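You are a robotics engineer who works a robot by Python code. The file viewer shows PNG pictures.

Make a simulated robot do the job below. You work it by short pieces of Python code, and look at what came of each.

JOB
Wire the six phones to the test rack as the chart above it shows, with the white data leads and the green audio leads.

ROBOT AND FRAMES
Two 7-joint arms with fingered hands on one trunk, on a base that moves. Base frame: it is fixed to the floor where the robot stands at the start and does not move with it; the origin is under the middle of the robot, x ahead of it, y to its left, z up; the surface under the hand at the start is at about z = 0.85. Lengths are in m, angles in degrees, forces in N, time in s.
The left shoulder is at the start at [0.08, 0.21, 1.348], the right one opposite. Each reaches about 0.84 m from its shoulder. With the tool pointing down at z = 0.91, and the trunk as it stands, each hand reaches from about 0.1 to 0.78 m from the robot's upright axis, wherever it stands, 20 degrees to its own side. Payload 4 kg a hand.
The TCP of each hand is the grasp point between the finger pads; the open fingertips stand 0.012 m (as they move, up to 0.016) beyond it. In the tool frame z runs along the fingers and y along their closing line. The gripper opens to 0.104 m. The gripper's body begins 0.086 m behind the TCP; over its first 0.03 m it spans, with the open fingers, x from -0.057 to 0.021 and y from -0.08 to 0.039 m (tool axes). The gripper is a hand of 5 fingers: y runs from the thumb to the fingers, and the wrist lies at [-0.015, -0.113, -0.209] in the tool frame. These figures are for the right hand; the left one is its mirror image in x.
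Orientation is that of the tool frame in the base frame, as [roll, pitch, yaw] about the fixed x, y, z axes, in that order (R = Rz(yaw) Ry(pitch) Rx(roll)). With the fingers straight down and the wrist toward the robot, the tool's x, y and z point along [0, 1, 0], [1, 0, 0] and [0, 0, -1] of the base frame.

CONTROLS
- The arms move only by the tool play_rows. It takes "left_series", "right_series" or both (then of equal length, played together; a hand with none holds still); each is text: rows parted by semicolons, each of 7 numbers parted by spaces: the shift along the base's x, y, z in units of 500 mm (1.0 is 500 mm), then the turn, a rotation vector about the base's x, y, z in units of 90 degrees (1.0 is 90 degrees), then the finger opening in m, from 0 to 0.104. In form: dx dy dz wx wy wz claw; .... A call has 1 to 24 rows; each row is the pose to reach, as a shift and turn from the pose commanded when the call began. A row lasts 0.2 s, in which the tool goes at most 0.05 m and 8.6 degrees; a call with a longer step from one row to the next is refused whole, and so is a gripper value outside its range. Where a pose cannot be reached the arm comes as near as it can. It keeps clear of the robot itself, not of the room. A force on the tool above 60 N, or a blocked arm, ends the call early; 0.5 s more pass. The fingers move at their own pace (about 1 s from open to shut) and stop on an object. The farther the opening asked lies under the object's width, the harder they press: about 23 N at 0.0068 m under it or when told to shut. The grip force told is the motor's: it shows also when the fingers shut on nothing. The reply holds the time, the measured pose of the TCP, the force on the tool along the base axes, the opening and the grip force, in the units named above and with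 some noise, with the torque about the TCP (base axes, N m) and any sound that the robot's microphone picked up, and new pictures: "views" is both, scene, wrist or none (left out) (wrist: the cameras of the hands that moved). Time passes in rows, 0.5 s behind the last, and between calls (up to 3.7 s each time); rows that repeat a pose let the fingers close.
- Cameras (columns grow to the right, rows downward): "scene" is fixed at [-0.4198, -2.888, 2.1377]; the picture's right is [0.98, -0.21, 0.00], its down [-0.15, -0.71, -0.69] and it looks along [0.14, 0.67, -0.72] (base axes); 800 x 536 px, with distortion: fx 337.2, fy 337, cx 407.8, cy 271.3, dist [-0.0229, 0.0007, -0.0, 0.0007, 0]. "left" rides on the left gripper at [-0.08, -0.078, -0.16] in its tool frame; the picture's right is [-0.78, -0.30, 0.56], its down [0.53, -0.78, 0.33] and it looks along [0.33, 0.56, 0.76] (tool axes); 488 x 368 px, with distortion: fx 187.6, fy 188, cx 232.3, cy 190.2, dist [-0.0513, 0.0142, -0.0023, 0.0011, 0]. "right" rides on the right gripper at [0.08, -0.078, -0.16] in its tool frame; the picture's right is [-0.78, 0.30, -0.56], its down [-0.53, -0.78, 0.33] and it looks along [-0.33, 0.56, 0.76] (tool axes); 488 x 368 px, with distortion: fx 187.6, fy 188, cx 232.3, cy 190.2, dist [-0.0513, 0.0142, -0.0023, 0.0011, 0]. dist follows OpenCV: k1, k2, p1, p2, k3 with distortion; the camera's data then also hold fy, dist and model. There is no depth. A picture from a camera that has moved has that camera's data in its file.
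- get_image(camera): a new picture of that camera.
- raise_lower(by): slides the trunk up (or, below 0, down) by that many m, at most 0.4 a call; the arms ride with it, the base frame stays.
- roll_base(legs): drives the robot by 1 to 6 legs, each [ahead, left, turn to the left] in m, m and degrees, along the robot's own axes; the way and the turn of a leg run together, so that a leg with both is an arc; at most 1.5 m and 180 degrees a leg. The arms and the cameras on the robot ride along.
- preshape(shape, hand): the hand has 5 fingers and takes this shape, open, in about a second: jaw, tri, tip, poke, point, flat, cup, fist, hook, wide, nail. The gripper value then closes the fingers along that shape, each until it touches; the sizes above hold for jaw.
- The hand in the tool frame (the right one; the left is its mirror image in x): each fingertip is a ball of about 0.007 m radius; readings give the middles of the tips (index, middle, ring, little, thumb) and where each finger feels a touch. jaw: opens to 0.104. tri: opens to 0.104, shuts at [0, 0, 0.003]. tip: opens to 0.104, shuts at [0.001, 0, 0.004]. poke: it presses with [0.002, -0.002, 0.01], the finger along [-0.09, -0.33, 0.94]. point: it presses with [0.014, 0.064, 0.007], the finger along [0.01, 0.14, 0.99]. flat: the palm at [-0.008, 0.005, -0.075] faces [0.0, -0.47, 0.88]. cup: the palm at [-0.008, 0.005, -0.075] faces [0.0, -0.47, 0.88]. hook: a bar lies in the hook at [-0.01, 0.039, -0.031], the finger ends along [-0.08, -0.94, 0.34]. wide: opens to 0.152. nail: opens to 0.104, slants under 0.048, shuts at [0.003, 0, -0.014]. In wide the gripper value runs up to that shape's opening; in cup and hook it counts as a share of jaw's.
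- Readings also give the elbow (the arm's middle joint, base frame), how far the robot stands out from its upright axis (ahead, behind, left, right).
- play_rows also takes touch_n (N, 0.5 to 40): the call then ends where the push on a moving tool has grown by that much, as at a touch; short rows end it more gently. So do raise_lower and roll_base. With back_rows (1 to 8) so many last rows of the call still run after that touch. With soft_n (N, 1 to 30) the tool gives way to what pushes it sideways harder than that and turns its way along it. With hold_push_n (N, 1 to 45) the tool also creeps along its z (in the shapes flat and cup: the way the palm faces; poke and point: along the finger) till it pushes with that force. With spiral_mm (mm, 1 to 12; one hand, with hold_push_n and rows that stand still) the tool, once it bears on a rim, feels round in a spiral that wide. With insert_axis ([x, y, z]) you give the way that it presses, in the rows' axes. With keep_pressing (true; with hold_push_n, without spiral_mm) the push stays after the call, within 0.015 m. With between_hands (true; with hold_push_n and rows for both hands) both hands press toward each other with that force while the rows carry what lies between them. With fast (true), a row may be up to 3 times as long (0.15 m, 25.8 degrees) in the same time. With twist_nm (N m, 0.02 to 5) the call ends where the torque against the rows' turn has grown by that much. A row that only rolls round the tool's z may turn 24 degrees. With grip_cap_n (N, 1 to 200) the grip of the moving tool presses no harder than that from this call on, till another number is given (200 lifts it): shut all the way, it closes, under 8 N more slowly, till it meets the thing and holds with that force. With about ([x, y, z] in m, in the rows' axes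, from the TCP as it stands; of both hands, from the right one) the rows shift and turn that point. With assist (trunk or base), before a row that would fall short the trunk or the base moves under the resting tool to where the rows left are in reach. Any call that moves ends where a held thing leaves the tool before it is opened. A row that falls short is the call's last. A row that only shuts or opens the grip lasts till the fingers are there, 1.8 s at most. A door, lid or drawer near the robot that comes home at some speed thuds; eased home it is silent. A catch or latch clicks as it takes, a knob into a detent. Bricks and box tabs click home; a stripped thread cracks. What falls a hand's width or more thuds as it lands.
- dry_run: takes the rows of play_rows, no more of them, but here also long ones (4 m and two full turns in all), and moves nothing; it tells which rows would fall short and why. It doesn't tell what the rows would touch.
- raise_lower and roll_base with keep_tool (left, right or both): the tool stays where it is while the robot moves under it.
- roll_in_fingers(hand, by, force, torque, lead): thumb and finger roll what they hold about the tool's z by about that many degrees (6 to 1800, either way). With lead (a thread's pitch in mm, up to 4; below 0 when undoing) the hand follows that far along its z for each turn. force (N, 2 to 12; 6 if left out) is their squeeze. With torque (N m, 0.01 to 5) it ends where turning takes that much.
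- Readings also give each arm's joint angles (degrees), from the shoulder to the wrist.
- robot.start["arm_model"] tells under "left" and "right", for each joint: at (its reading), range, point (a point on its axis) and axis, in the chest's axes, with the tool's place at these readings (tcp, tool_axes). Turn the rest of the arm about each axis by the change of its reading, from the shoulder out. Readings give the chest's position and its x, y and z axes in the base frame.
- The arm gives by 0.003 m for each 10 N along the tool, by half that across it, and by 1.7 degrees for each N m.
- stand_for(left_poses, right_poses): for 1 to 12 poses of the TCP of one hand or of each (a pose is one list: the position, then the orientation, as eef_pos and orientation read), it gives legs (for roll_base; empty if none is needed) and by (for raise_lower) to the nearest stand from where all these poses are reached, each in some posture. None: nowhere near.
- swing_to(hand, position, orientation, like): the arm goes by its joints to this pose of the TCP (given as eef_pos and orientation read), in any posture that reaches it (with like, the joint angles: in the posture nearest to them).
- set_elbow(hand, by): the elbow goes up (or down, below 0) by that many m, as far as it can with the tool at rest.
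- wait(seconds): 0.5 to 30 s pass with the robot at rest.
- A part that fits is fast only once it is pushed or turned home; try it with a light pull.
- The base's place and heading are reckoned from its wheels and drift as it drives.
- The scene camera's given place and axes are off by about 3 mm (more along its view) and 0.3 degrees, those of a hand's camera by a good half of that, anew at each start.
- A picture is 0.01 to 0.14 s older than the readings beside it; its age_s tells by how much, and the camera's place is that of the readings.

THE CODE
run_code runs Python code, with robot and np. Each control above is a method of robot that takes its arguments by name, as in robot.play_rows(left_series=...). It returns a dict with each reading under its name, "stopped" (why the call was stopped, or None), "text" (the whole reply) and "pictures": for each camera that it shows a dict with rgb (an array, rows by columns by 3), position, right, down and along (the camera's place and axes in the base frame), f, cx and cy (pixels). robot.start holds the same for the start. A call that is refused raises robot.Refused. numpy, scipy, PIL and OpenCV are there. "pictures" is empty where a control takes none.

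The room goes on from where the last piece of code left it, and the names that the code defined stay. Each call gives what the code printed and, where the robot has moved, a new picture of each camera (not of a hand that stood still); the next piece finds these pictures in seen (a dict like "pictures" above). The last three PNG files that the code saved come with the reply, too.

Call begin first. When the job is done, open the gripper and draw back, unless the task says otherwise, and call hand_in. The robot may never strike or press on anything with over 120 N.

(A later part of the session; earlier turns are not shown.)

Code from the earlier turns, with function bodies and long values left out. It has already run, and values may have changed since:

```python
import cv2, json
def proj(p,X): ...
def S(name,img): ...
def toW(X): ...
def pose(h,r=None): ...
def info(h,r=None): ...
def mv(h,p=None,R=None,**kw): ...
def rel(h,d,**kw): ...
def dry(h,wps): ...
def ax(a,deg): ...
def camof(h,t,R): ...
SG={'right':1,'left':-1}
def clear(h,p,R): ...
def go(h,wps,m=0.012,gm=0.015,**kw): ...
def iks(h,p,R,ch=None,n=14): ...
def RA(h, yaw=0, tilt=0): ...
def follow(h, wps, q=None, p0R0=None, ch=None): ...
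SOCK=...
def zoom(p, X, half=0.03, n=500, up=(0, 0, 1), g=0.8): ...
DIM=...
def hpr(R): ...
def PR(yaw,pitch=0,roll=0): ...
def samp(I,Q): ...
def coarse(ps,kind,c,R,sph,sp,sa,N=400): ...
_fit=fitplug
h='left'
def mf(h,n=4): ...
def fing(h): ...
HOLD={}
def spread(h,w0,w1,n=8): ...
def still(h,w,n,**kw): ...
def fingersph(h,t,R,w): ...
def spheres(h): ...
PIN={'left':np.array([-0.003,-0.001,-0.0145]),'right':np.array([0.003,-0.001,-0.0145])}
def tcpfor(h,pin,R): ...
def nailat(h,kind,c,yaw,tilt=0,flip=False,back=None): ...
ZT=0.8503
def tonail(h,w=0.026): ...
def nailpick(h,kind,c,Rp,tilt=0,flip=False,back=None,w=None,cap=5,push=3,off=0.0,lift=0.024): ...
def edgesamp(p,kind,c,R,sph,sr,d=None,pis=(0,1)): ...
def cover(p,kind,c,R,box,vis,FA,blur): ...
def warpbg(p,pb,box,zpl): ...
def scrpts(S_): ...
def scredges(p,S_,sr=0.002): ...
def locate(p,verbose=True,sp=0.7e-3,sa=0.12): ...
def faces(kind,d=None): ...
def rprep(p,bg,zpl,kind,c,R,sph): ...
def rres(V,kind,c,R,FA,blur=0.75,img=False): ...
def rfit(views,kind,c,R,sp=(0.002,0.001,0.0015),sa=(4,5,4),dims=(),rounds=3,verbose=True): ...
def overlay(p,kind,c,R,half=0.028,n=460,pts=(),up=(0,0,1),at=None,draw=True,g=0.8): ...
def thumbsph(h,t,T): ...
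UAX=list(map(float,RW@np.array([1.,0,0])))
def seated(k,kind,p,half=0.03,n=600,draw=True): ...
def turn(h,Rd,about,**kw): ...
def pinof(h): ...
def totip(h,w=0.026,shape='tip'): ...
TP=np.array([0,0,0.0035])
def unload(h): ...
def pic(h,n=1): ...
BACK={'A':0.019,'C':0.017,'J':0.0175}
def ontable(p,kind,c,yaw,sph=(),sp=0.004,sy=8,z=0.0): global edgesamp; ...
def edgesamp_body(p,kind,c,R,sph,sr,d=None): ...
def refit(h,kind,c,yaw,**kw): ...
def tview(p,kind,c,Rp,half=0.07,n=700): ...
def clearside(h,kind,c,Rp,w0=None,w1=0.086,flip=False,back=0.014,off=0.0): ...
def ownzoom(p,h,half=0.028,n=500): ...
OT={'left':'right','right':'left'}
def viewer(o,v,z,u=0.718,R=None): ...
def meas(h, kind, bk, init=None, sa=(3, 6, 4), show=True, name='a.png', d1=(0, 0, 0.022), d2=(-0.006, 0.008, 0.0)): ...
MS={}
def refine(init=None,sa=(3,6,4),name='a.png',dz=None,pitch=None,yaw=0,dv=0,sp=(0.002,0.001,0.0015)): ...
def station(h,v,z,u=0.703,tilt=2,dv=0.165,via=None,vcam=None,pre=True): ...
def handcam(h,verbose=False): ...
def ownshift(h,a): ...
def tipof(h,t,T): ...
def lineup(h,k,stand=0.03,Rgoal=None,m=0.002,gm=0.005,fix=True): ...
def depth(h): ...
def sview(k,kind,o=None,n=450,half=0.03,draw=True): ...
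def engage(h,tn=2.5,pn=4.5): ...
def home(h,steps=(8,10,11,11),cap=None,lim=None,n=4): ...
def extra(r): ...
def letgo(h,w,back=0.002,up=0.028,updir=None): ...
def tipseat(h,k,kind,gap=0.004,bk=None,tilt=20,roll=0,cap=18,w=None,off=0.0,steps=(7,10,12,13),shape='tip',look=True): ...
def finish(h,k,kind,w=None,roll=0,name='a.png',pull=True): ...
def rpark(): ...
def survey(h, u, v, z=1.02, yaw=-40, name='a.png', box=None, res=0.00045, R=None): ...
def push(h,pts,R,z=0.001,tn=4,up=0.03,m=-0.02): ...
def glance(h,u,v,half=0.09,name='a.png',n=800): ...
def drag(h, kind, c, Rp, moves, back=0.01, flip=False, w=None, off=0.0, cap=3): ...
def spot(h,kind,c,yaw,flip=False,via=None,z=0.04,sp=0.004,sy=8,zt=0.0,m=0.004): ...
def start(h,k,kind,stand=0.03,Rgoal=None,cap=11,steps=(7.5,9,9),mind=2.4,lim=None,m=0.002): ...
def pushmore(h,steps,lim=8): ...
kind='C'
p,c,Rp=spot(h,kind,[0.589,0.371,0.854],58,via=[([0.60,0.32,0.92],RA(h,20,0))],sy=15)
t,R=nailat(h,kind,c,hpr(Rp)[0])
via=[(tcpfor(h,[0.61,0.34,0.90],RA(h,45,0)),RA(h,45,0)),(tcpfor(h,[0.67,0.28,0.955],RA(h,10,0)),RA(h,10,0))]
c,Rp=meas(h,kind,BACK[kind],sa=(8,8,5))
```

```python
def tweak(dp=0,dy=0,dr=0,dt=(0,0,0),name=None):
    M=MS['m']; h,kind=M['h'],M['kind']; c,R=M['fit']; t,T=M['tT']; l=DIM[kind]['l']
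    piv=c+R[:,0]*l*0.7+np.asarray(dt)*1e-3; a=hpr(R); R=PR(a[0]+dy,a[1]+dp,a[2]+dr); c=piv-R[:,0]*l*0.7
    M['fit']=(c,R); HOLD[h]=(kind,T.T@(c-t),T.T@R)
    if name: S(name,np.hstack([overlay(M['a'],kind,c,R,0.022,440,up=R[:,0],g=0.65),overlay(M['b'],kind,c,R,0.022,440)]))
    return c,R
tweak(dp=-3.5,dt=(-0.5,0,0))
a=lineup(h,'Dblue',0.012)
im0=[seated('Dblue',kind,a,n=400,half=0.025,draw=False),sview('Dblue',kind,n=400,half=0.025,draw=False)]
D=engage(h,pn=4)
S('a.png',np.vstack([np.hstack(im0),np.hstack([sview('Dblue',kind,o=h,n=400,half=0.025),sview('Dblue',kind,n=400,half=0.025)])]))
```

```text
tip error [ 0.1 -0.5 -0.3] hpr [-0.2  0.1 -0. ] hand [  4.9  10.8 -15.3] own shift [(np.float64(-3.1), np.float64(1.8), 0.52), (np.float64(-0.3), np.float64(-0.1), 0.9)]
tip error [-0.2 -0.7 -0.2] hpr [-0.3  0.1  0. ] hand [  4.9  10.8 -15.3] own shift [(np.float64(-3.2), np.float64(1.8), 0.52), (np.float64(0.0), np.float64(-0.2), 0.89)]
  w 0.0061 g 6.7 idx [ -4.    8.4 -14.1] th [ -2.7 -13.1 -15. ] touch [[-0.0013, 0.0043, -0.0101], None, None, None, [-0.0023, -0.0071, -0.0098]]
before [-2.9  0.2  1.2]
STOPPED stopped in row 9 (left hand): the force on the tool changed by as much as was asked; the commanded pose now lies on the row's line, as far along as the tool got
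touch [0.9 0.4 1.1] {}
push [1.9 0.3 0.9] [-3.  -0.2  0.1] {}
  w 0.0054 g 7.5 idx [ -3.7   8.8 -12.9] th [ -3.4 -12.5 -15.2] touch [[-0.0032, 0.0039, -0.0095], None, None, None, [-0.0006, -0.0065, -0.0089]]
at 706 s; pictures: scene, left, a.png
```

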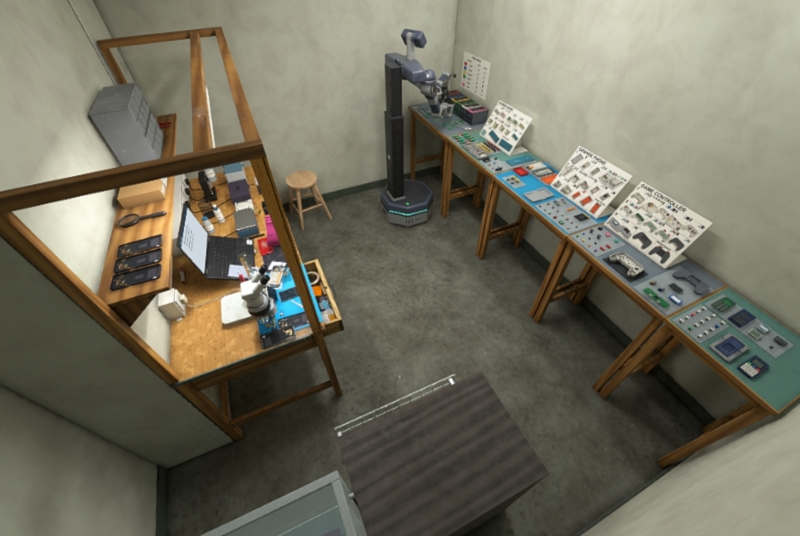

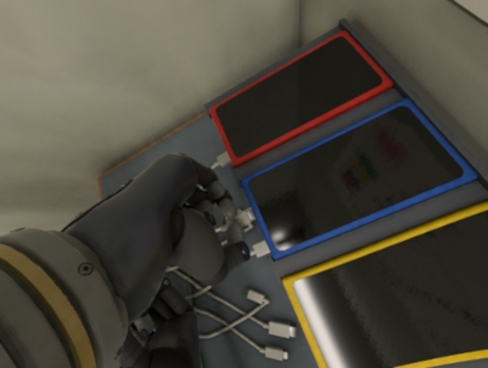

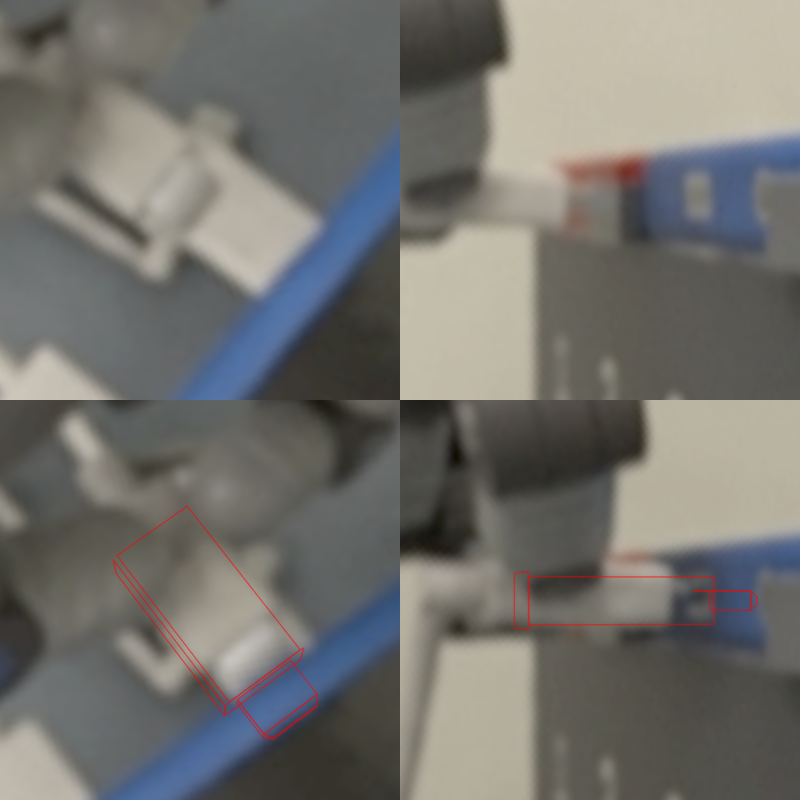

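```python
r=rel(h,[0,-0.0002,-0.0013],dl=0.0004,hold=3,hold_push_n=4,insert_axis=UAX); print(depth(h).round(1),toW(r[h+'_contact_force']).round(1),extra(r))
ims=[sview('Dblue',kind,n=450,half=0.022)]
ok=home(h,steps=(6,7.5),cap=10,lim=8); ims.append(sview('Dblue',kind,n=450,half=0.022)); ims.append(sview('Dblue',kind,o=h,n=450,half=0.022))
S('a.png',np.hstack(ims))
```

```text
[ 2.6  0.2 -0. ] [-4.   0.3 -0.1] {}
  w 0.0058 g 9.9 idx [ -3.7   8.8 -12.9] th [ -3.4 -12.5 -15.2] touch [[-0.001, 0.0039, -0.01], None, None, None, [-0.0008, -0.0068, -0.0091]]
6 None [ 3.5  0.4 -0.1] [-4.5 -0.4  0.5] {}
7.5 None [ 4.6  0.7 -0.5] [-6.2 -0.6  0.2] {}
  w 0.0052 g 10.1 idx [ -3.8   9.4 -13.4] th [ -2.3 -11.9 -14.9] touch [[-0.0017, 0.0034, -0.0105], None, None, None, [-0.0031, -0.0066, -0.0092]]
at 710 s; pictures: scene, a.png
```

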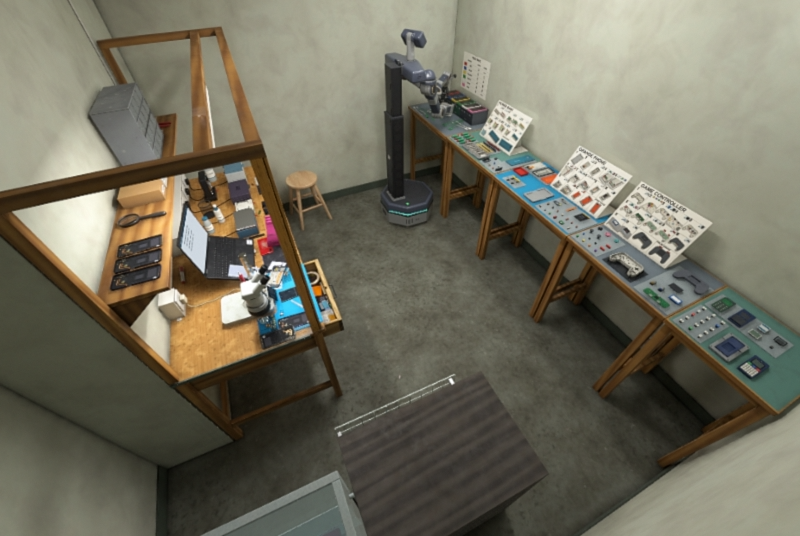

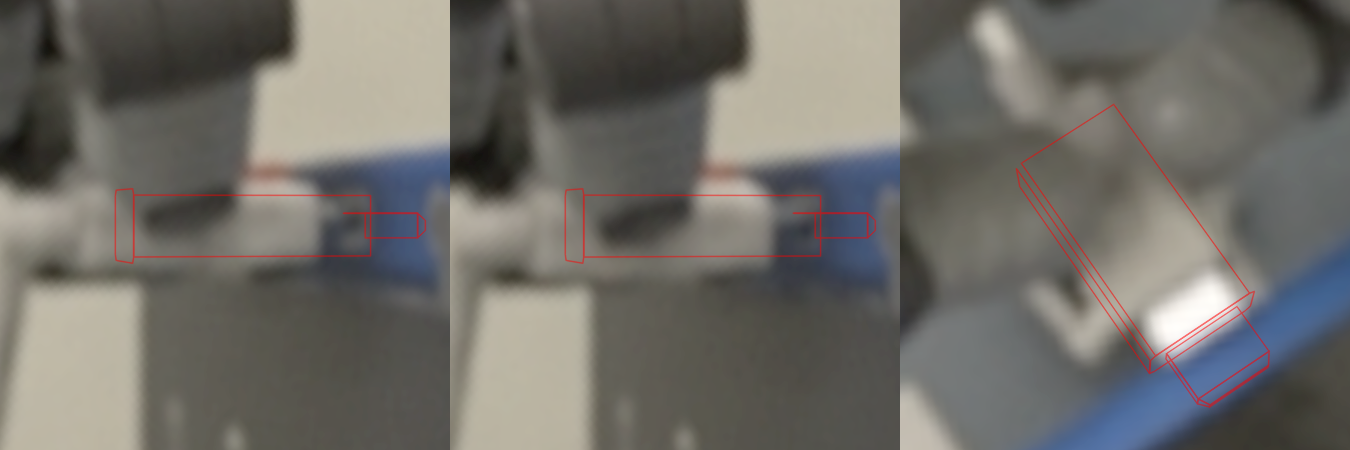

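```python
def tohand(p,tT,tT0):
    # express camera p, taken with the hand at tT, as if the hand stood at tT0
    A=tT0[1]@tT[1].T; q=dict(p); q['position']=tT0[0]+A@(p['position']-tT[0])
    for k in ('right','down','along'): q[k]=A@p[k]
    return q
def meas2(h,kind,bk,rolls=(-9,9),sa=(8,8,5),name='a.png',**kw):
    o=OT[h]; pin=pinof(h); owns=[]; sides=[]
    rel(h,[0,0,0.022],dl=0.011,hold=1); owns.append(pic(h,2)); b1=pic(o,2)
    rel(h,[0,0,-0.022],dl=0.011,hold=1); cur=0
    for g in list(rolls)+[0]:
        turn(h,ax([1,0,0],g-cur),pinof(h)-[0,0,0.005],hold=2); cur=g
        a,t,T=handcam(h); owns.append(a); sides.append((pic(o,3),(t,T)))
    b=locate(sides[-1][0]); a=dict(owns[-1]); a['rgb']=np.min([x['rgb'] for x in owns],0)
    M=dict(h=h,kind=kind,bk=bk,a=a,b=b,b1=b1,tT=(t,T),read=pose(h)); MS['m']=M
    M['sph']=fingersph(h,t,T,0); M['sph2']=M['sph']+thumbsph(h,t,T); M['more']=[]
    for p,tT in sides[:-1]:
        q=dict(b); q['rgb']=p['rgb']; M['more'].append(tohand(q,tT,(t,T)))
    return refine(None,sa,name,**kw)
def refine(init=None,sa=(3,6,4),name='a.png',dz=None,pitch=None,yaw=0,dv=0,roll=None,sp=(0.002,0.001,0.0015)):
    M=MS['m']; h,kind,bk=M['h'],M['kind'],M['bk']; t,T=M['tT']; R0=T@RA(h,0,0).T
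    views=[(M['a'],None,None,M['sph']),(M['b'],M['b1'],None,M['sph2'])]+[(p,M['b1'],None,M['sph2']) for p in M.get('more',[])]
    if roll is None: roll=0 if kind=='J' else -12*SG[h]
    if init is not None: c,R=init
    else:
        b=M['b']; D=np.abs(b['rgb'].astype(np.float32)-M['b1']['rgb']).mean(2); D=np.clip(D,0,25); d=DIM[kind]; best=None
        xs=np.r_[np.linspace(-0.005,-0.0007,5),np.linspace(0.0007,d['l']-0.001,7)]; hh=np.where(xs<0,d['H'],d['h'])/2
        ins=np.vstack([np.c_[xs,0*xs,hh*k] for k in (-0.65,0,0.65)]); outs=np.vstack([np.c_[xs,0*xs,(hh+0.0018)*k] for k in (-1,1)]+[[[d['l']+e,0,z] for z in (-0.001,0,0.001) for e in (0.0012,0.0025)]])
        for pt in (np.arange(-24,19,2) if pitch is None else [pitch]):
            R=R0@PR(yaw,pt)
            for z in (np.arange(-0.009,0.0021,0.0005) if dz is None else [dz]):
                for dx in np.arange(-0.004,0.0041,0.001):
                    c=t+T@PIN[h]+R@[bk+dx,dv,z]
                    s=samp(D,proj(b,c+ins@R.T)[None]).mean()-samp(D,proj(b,c+outs@R.T)[None]).mean()-0.5*((z+0.005)/0.003)**2-0.3*(pt/10)**2
                    if best is None or s>best[0]: best=(s,c,R)
        s,c,R=best; R=R@PR(0,0,roll)
    c,R=rfit(views,kind,c,R,sa=sa,sp=sp)
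    HOLD[h]=(kind,T.T@(c-t),T.T@R); M['fit']=(c,R)
    print('  rel. to pinch (mm)',(R.T@(c-t-T@PIN[h])*1000).round(1),'in hand',hpr(R0.T@R),'cam-read',((t-M['read'][0])*1000).round(1))
    n=440 if len(views)==2 else 350
    S(name,np.vstack([np.hstack([overlay(M['a'],kind,c,R,0.02,n,up=R[:,0],g=0.8,draw=dr)]+[overlay(v[0],kind,c,R,0.017,n,draw=dr,g=1.2,at=c) for v in views[1:]]) for dr in (False,True)]))
    return c,R
still(h,0.0,2,grip_cap_n=8)
rel(h,[-0.008,0,0],dl=0.001,hold=1); print(mf(h)); fing(h)
rel(h,[-0.034,0,0],dl=0.008,hold=1)
c,Rp=meas2(h,kind,0.0145)
```

```text
[-0.1  -0.06 -0.01]
  w 0.0052 g 8.2 idx [ -4.    9.5 -13.7] th [ -4.3 -11.5 -15.1] touch [[-0.003, 0.0044, -0.0097], None, None, None, [-0.0025, -0.0076, -0.0082]]
locate right 2 0 shift [ 0.25 -0.28 -0.32] rot [0.01 0.04 0.02] med 0.18
C tip [724.6 226.5 951.2] hpr [ -5.8 -13.6  -9.1] sd [0.18 0.2  0.18 1.74 0.71 0.99] noise [7.7, 12.0, 14.7, 10.6] {}
  rel. to pinch (mm) [  9.8  -0.9 -11.5] in hand [ -4.5 -26.2   5.3] cam-read [ 0.5  0.8 -0.7]
at 722 s; pictures: scene, left, a.png
```

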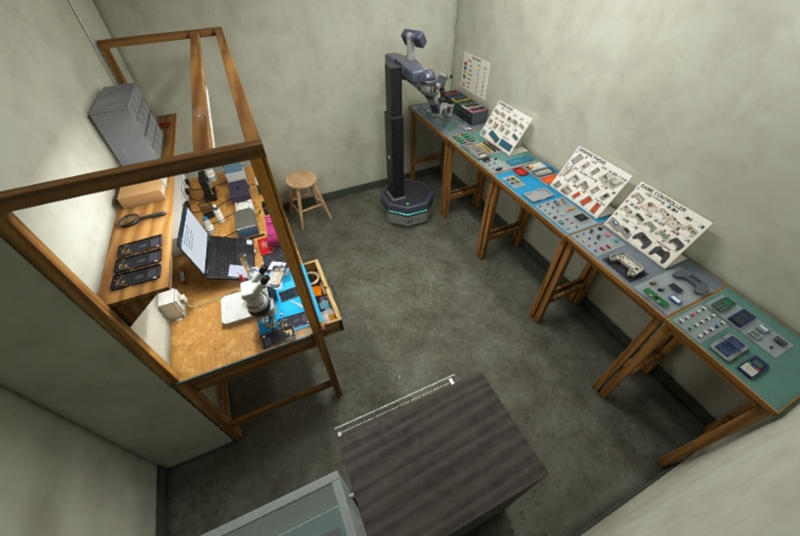

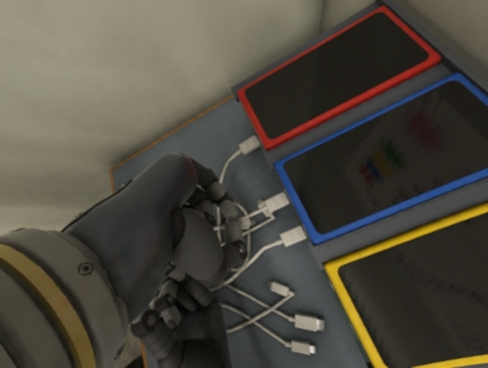

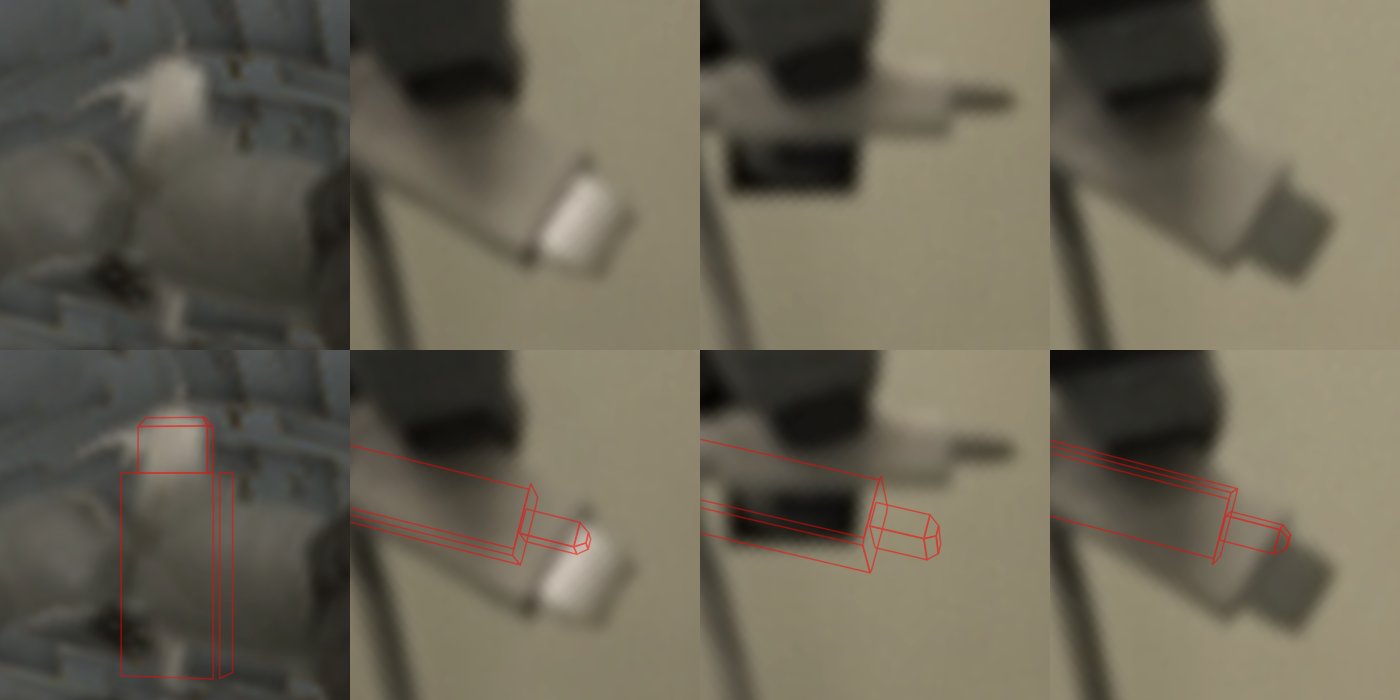

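```python
fing(h)
R=RA(h,30,5)
go(h,[(tcpfor(h,[0.67,0.28,0.94],RA(h,10,8)),RA(h,10,8)),(tcpfor(h,[0.625,0.345,0.90],R),R),(tcpfor(h,[0.62,0.35,0.878],R),R)],dl=0.012,da=3,chunk=8,m=0.003,gm=0.0,ok=True); fing(h); info(h)
S('a.png',np.hstack([ownzoom(pic(h,2),h,0.035),zoom(pic('right',2),pinof(h),0.05,500)['rgb']]))
```

```text
w 0.0031 g 8.1 idx [ -4.6   6.3 -13.9] th [ -2.1 -10.3 -16.3] touch [[-0.0003, 0.0019, -0.0077], None, None, None, [0.001, -0.0045, -0.0093]]
  w 0.0022 g 7.9 idx [ -4.6   6.3 -13.9] th [ -3.5  -9.9 -15.5] touch [[-0.0003, 0.0014, -0.0079], None, None, None, [0.0007, -0.0049, -0.0079]]
left p [0.6174 0.3518 0.8632] x [-0.86 -0.5  -0.09] z [ 0.08  0.04 -1.  ] F [-0.4 -0.4 -0.3] T [ 0.02 -0.    0.04] w 0.0022 g 7.9 
   q [-21.8, 44.9, 73.6, 74.7, -77.7, -76.9, 80.4] elb [0.441 0.01  1.055] stop None
at 726 s; pictures: scene, left, a.png
```

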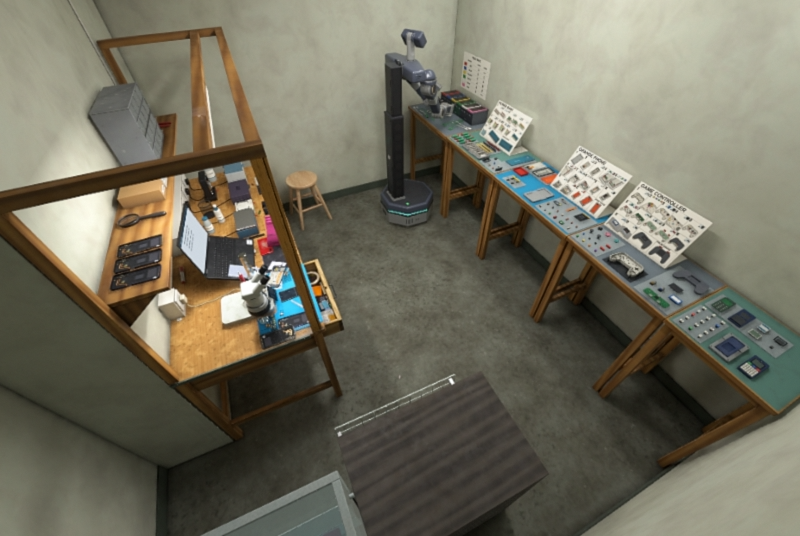

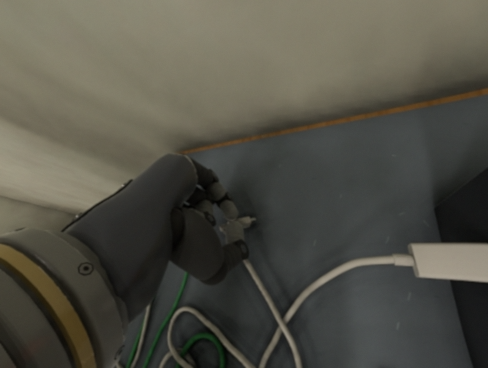

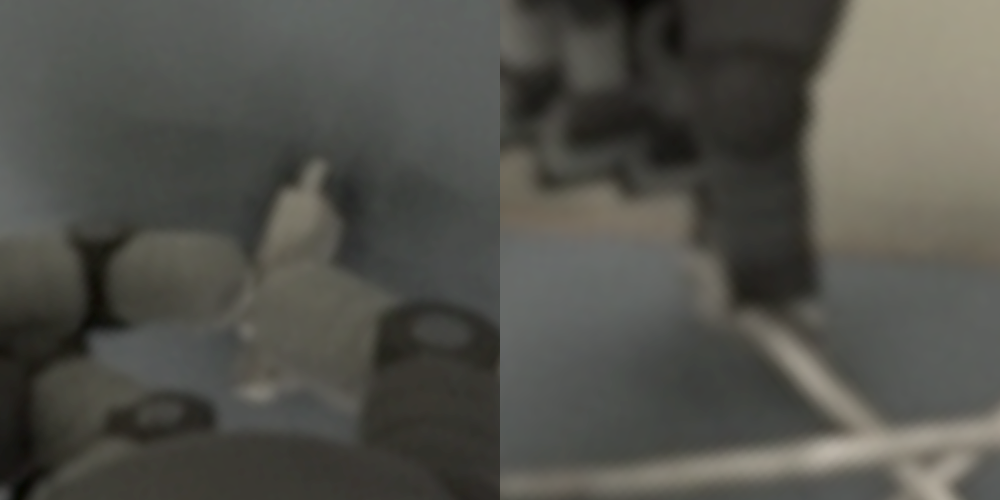

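```python
r=rel(h,[0,0,-0.014],dl=0.001,touch_n=2.0,ok=True); fing(h); print(pinof(h))
still(h,0.024,3); rel(h,[0,0,0.03],dl=0.01); rel(h,[-0.025,-0.015,0.01],hold=2)
glance(h,0.61,0.33,0.1,n=800);
```

```text
STOPPED stopped in row 14 (left hand): the force on the tool changed by as much as was asked; the commanded pose now lies on the row's line, as far along as the tool got
  w 0.002 g 8.5 idx [ -3.8   5.5 -14.3] th [ -3.5  -9.9 -15.5] touch [[-0.0013, 0.0022, -0.0093], None, None, None, [-0.0002, -0.0045, -0.008]]
[0.6194 0.3503 0.8657]
at 733 s; pictures: scene, left, a.png
```

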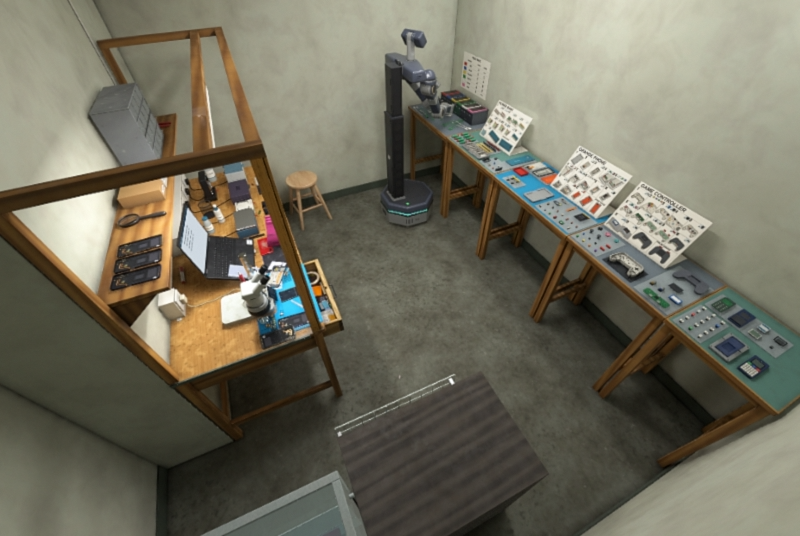

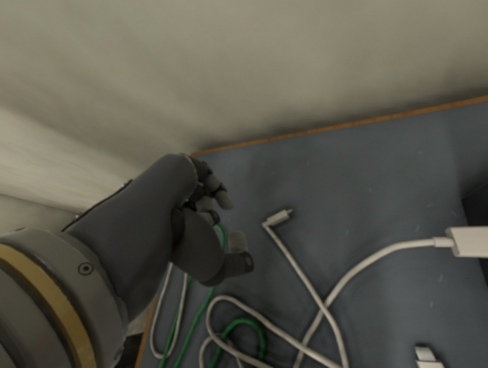

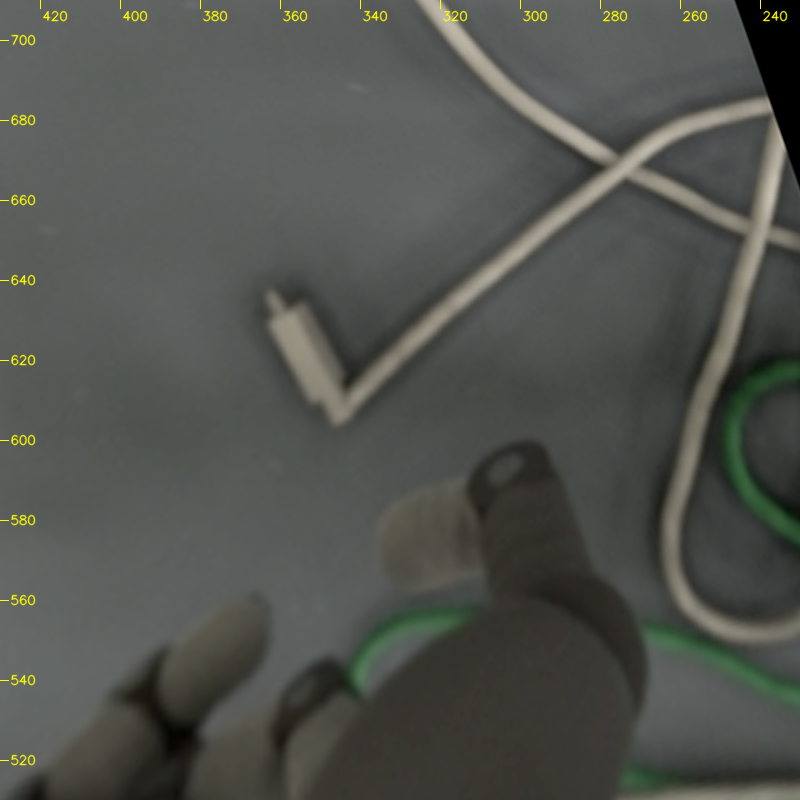

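```python
def onedge(p,kind,c,yaw,sph=(),sp=0.003,sy=6):
    global edgesamp
    c=np.array([c[0],c[1],ZT+DIM[kind]['W']/2])
    c1,R1=coarse([p],kind,c,PR(yaw,0,90),sph,(sp,0.0003,sp),(0.7,sy,0.7),N=600)
    e=edgesamp; edgesamp=edgesamp_body
    try: return _fit([p],kind,c1,R1,sph,(sp,0.0003,sp),(0.7,sy,0.7),srs=(2,1.5,1,1))
    finally: edgesamp=e
c,Rp=onedge(MS['sv'],kind,[0.631,0.358],30); yaw=hpr(Rp)[0]
S('a.png',tview(MS['sv'],kind,c,Rp,0.04,500))
def edgeat(h,c,yaw,tilt,flip=True,back=0.015):
    R=RA(h,yaw+180,-tilt) if flip else RA(h,yaw,tilt); f=c-PR(yaw)[:,0]*back; f[2]=ZT+0.0095
    return f-R@TP,R
for tilt in (35,45):
    t,R=edgeat(h,c,yaw,tilt)
    Ri=PR(0,0,90)@PR(yaw).T@R; ti=SOCK['Dblue']-[0.04,0,0]
    print(tilt,'thumb dir',-Ri[:,1],'z',Ri[:,2],'cam',camof(h,ti,Ri)[0],clear(h,ti+[0.025,0,0],Ri))
    print(' pick',[(round(m),q.round().astype(int).tolist(),e.round(2).tolist()) for m,q,e in iks(h,t,R,None,10)[:4]])
    print(' ins',[(round(m),q.round().astype(int).tolist(),e.round(2).tolist()) for m,q,e in iks(h,ti,Ri,None,10)[:4]])
    wps=[([0.62,0.27,0.95],RA(h,-60,0)),([0.62,0.29,0.95],RA(h,-130,-15)),(t+[0,0,0.05],R),(t,R),(t+[0,0,0.05],R),([0.66,0.28,0.96],PR(0,0,45)@PR(yaw).T@R),(ti,Ri)]
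    print(dry(h,wps)[:300],follow(h,wps))
```

```text
C front [632.2 358.2 856.2] ypr [28.5 -0.1 90.2] n [53] rms [0.17] sd [0.4 0.6 0.3 1.3 1.1 1.6] 
35 thumb dir [0. 0. 1.] z [ 0.5736  0.8192 -0.    ] cam [0.574  0.1443 1.0381] (np.float64(-0.005), np.int64(6), 'rack')
 pick [(29, [59, 16, -6, 82, -131, 86, 56], [0.29, 0.17, 0.98]), (28, [53, 16, 2, 82, 47, -87, -125], [0.3, 0.16, 0.98]), (26, [-75, -40, 96, 82, 81, -58, -111], [0.19, 0.29, 1.04]), (25, [-75, -41, 94, 82, -98, 57, 69], [0.19, 0.29, 1.04])]
 ins [(50, [-50, 30, 60, 84, 114, 62, 51], [0.33, -0.01, 1.01]), (46, [-42, 26, 46, 84, -60, -68, -126], [0.33, 0.02, 0.99]), (39, [-32, 22, 31, 84, 125, 72, 57], [0.33, 0.05, 0.99]), (38, [-56, 65, 105, 84, -102, -28, -134], [0.39, -0.13, 1.15])]
every row is in reach
left fingertips at the last pose, as now bent (base frame): [[0.656, 0.367, 0.943], [0.653, 0.332, 0.966], [0.666, 0.319, 0.97], [0.674, 0.308, 0.971], [0.656, 0.366, 0.983]] (array([ -16.3244,   20.0367,    9.9419,   84.4153,  -49.5801,  -77.2179, -118.9056]), np.float64(8.220473535788827))
45 thumb dir [0. 0. 1.] z [ 0.7071  0.7071 -0.    ] cam [0.5617 0.1724 1.0381] (np.float64(0.007), np.int64(6), 'rack')
 pick [(37, [70, 11, -15, 85, 56, -78, -134], [0.27, 0.15, 0.97]), (31, [35, 11, 25, 85, 50, -84, -138], [0.3, 0.13, 0.97]), (25, [-66, -41, 85, 85, -91, 46, 57], [0.16, 0.28, 1.05]), (15, [18, 78, 132, 85, 141, 91, -25], [0.54, 0.18, 1.22])]
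 ins [(46, [-61, 51, 97, 92, 113, 34, 20], [0.35, -0.11, 1.09]), (36, [35, 20, -52, 92, -31, -79, -116], [0.32, 0.17, 0.99]), (28, [44, 69, -112, 92, 15, -87, -68], [0.45, 0.32, 1.17]), (23, [8, 14, -17, 92, 141, 74, 55], [0.31, 0.12, 0.98])]
every row is in reach
left fingertips at the last pose, as now bent (base frame): [[0.654, 0.369, 0.943], [0.645, 0.334, 0.966], [0.655, 0.319, 0.97], [0.661, 0.307, 0.971], [0.654, 0.368, 0.983]] (array([ -21.1057,   14.5447,   18.3063,   91.674 ,  -43.8717,  -68.9634, -130.2427]), np.float64(8.220473535788827))
at 733 s; pictures: scene, a.png
```

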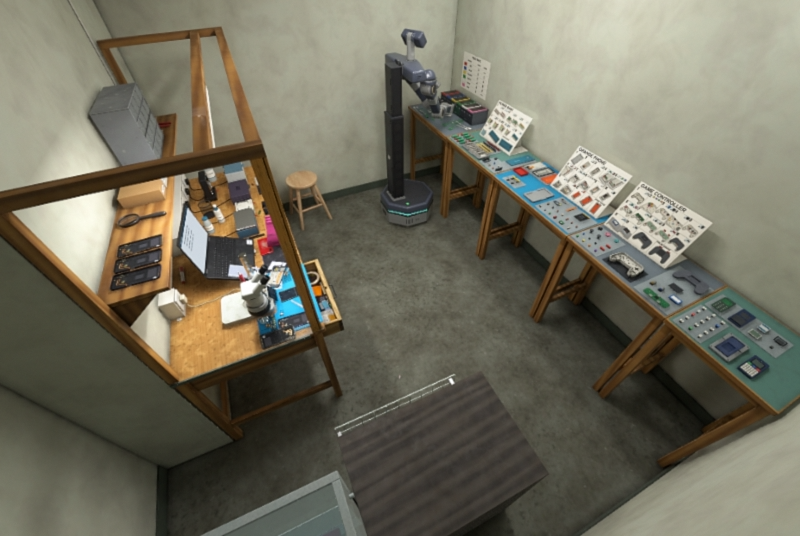

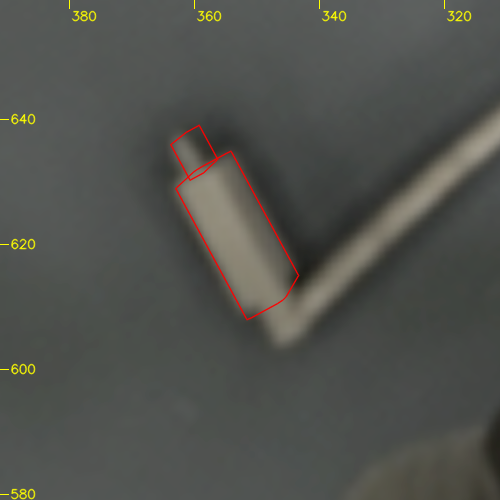

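```python
def rpark(v=-0.09):
    p0,R0=pose('right'); go('right',([(p0+[-0.03,-0.08,0.03],None)] if p0[1]>v+0.1 else [])+[([0.54,v,1.04],None)],gm=0.0,chunk=6,m=0.005)
rel(h,[0,0,0.03]); rpark(-0.12); totip(h,0.020)
t,R=edgeat(h,c,yaw,45,back=0.014)
go(h,[([0.62,0.27,0.95],RA(h,-60,0)),([0.62,0.29,0.95],RA(h,-130,-15)),(t+[0,0,0.05],R),(t+[0,0,0.03]-PR(yaw)[:,0]*0.01,R)],chunk=4,hold=2,m=0.005); info(h)
p=pic(h,2); c2,R2=onedge(p,kind,c,yaw,fingersph(h,*pose(h),0),sp=0.001,sy=2)
S('a.png',overlay(p,kind,c,Rp,0.05,600))
```

```text
left p [0.6083 0.3462 0.8898] x [0.62 0.34 0.71] z [ 0.62  0.34 -0.71] F [-0.6  0.6 -0.8] T [0.02 0.05 0.  ] w 0.019 g 0.0 
   q [8.7, 17.2, 60.5, 91.0, 40.9, -93.8, -140.2] elb [0.336 0.104 0.984] stop None
C front [633.5 357.1 856. ] ypr [25.4 -1.8 90.4] n [35] rms [0.17] sd [1.4 0.6 0.6 1.4 2.2 2.3]
at 753 s; pictures: scene, right, left, a.png
```

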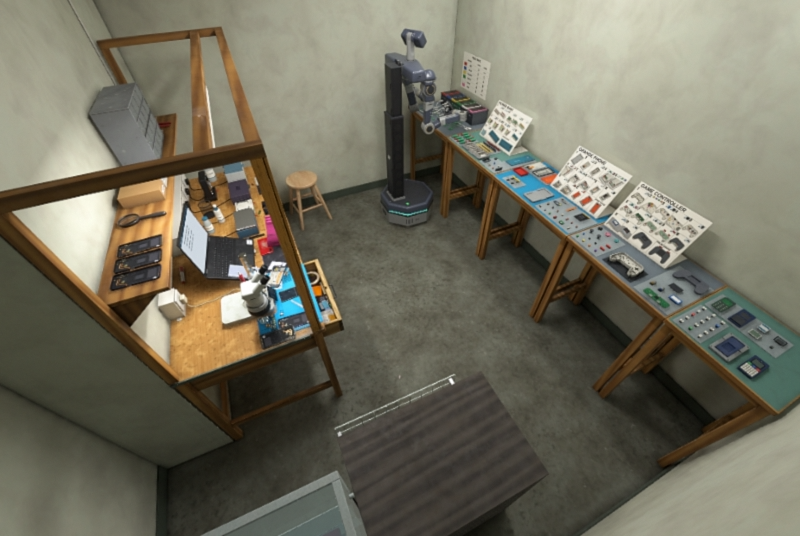

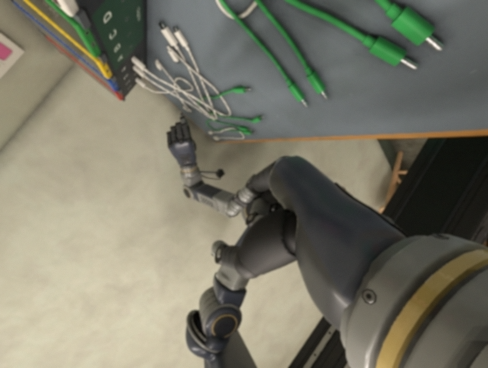

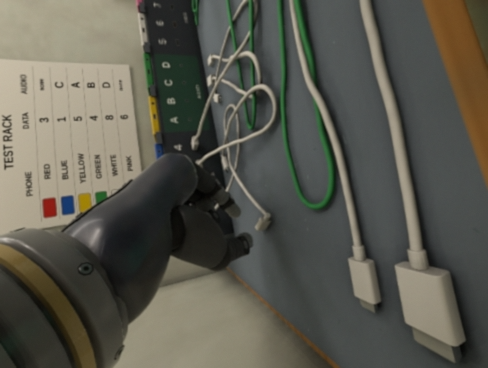

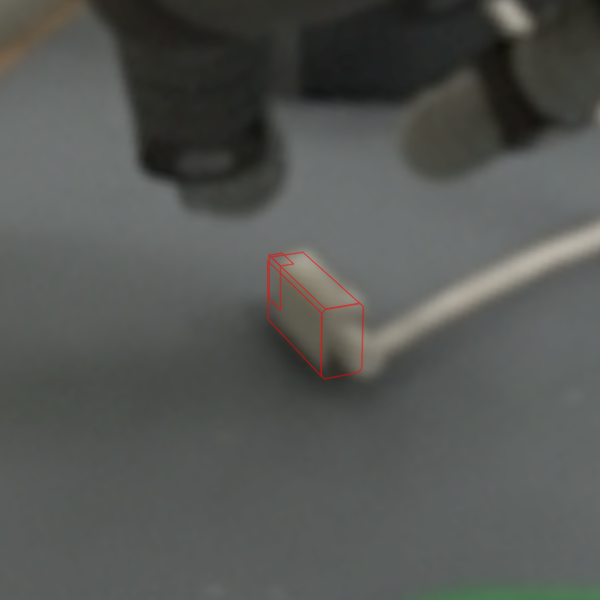

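```python
import types
h='left'; kind='C'
pl=pic('left',2); pr=pic('right',2)
print(c,yaw,hpr(Rp)); info('left'); fing('left')
S('a.png',np.hstack([cv2.resize(pl['rgb'],None,fx=1.6,fy=1.6,interpolation=cv2.INTER_CUBIC),cv2.resize(pr['rgb'],None,fx=1.6,fy=1.6,interpolation=cv2.INTER_CUBIC)]))
S('b.png',overlay(pl,kind,c,Rp,0.04,700))
```

```text
[0.6322 0.3582 0.8562] 28.5 [28.5 -0.1 90.2]
left p [0.6083 0.3462 0.8898] x [0.62 0.34 0.71] z [ 0.62  0.34 -0.71] F [-0.6  0.6 -0.8] T [0.02 0.05 0.  ] w 0.019 g 0.0 
   q [8.7, 17.2, 60.5, 91.0, 40.9, -93.8, -140.2] elb [0.336 0.104 0.984] stop None
  w 0.019 g 0.0 idx [ 0.4 17.1  3.9] th [ -0.8 -16.2   3.9] touch None
at 753 s; pictures: a.png, b.png
```

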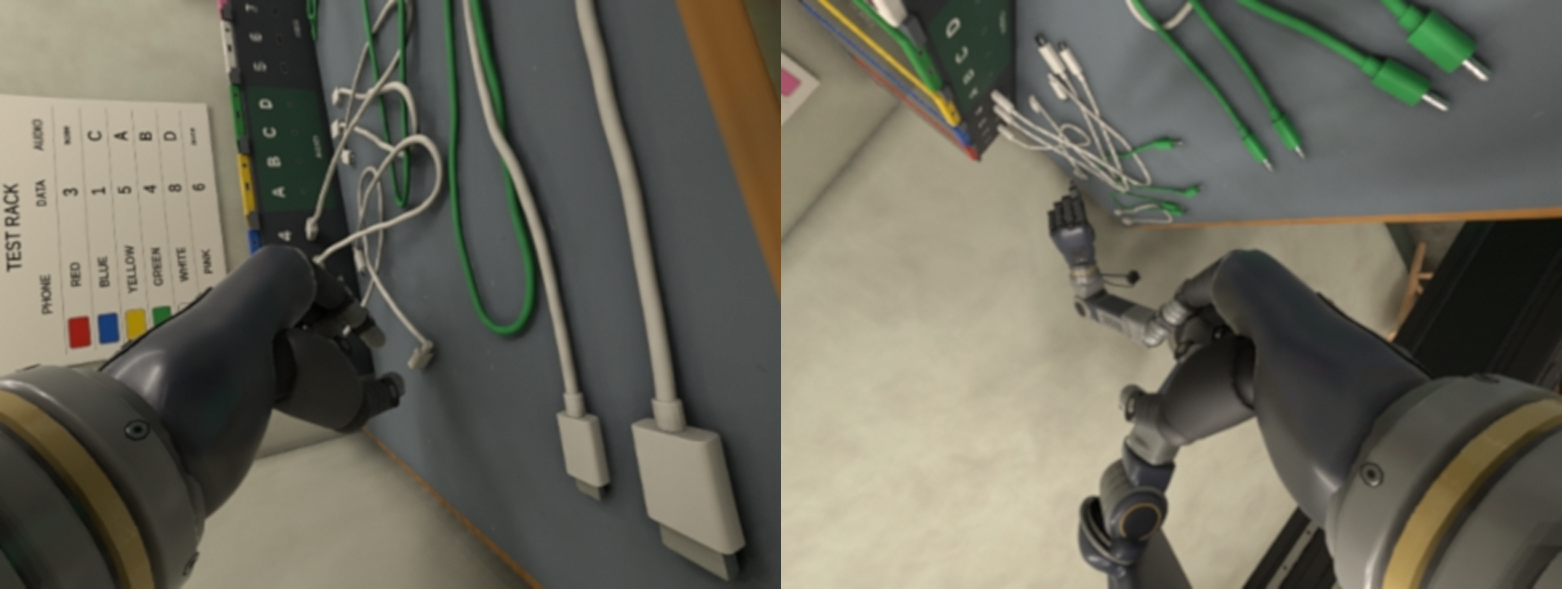

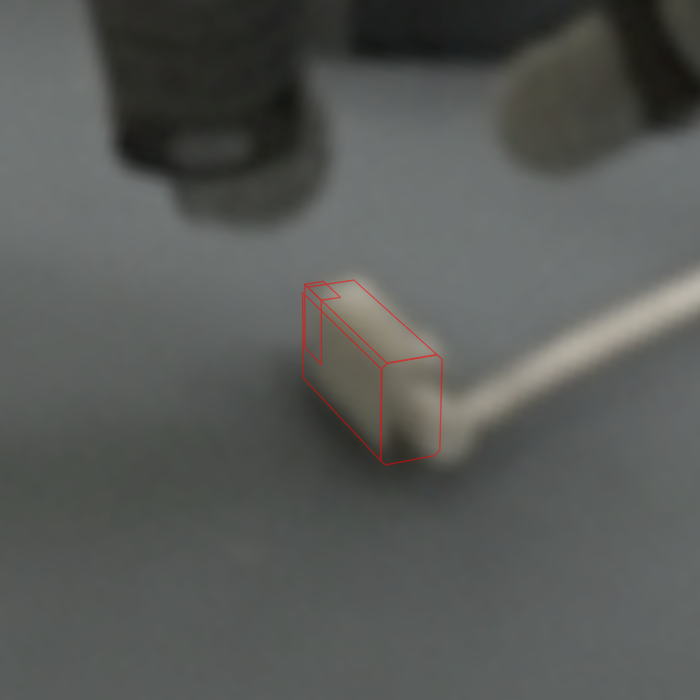

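```python
t,R=edgeat(h,c,yaw,45,back=0.014)
mv(h,t+[0,0,0.014],R,dl=0.008,hold=2)
a=pic(h,2); S('b.png',overlay(a,kind,c,Rp,0.03,600,pts=[pose(h)[0]+pose(h)[1]@TP-[0,0,0.014]]))
r=mv(h,t+[0,0,-0.005],R,dl=0.0012,touch_n=2.5,ok=True)
F=mf(h,3); p,T=pose(h); print('ball z',round(((p+T@TP)[2]-ZT)*1000,1),'dxy',((p-t)[:2]*1000).round(1),'F',F); fing(h)
```

```text
STOPPED stopped in row 16 (left hand): the force on the tool changed by as much as was asked; the commanded pose now lies on the row's line, as far along as the tool got
ball z 8.4 dxy [ 1.6 -0.2] F [-0.22 -0.07  1.  ]
  w 0.0206 g 0.0 idx [-0.6 16.1  3.8] th [  0.7 -18.4   3.3] touch [[-0.0034, 0.0189, 0.0125], None, None, None, [-0.0038, -0.0214, 0.0111]]
at 759 s; pictures: scene, left, b.png
```

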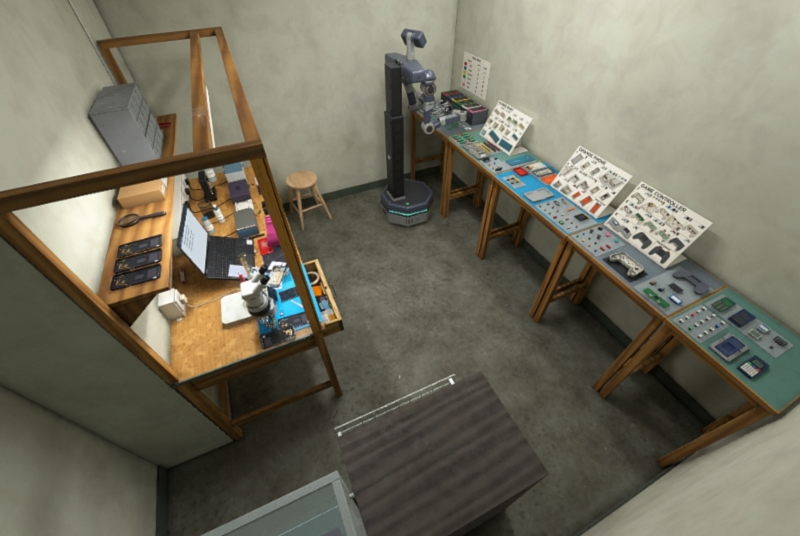

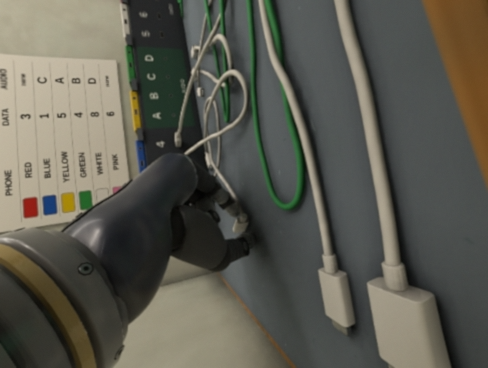

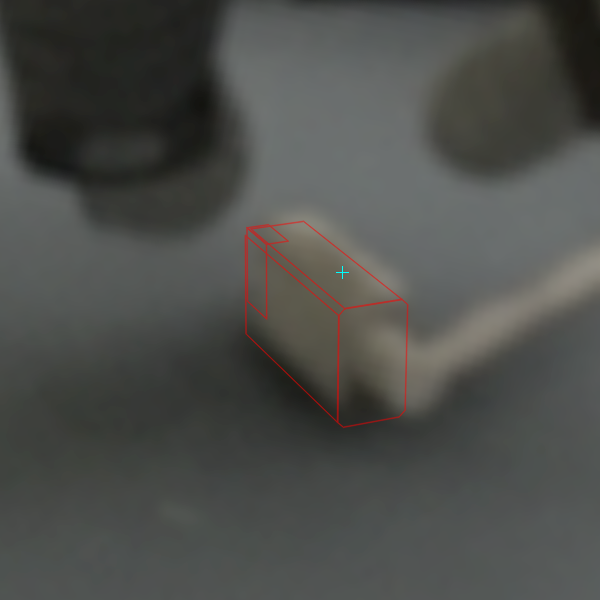

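```python
rel(h,[0,0,0.0008],hold=2); print(mf(h,3)); fing(h)
still(h,0.0,2,grip_cap_n=4); fing(h)
still(h,0.0,2,grip_cap_n=9); fing(h)
still(h,0.0,2,grip_cap_n=15); fing(h); print(mf(h,3))
a0=pic(h,2); tG,TG=pose(h)
rel(h,[0,0,0.02],dl=0.005,hold=2); fing(h)
a1=pic(h,2)
cl=TG.T@(c-tG); Rl=TG.T@Rp; t1,T1=pose(h)
S('b.png',np.hstack([overlay(a0,kind,c,Rp,0.025,600),overlay(a1,kind,t1+T1@cl,T1@Rl,0.025,600)]))
```

```text
[0.13 0.07 0.59]
  w 0.0178 g 0.1 idx [-0.6 16.1  3.8] th [  0.  -17.8   4. ] touch None
  w 0.0 g 3.1 idx [-1.4  8.6  5.4] th [ 0.  -8.7  3.6] touch [[-0.0002, 0.0041, 0.0051], None, None, None, [-0.0005, -0.0025, 0.0028]]
  w 0.0 g 3.8 idx [-2.  9.  5.] th [ 0.2 -7.4  3.7] touch [[-0.0002, 0.0057, 0.007], None, None, None, [-0.0009, -0.0038, 0.0041]]
  w 0.0 g 6.4 idx [-1.1  9.1  5.6] th [ 0.9 -8.   3.6] touch [[0.0002, 0.0049, 0.0048], None, None, None, [0.0006, -0.0042, 0.0037]]
[-0.49  0.17  0.75]
  w 0.0 g 7.1 idx [-1.1  9.1  5.6] th [ 0.9 -8.   3.6] touch [[0.0001, 0.0032, 0.0051], None, None, None, [0.0, -0.0028, 0.0041]]
at 765 s; pictures: scene, left, b.png
```

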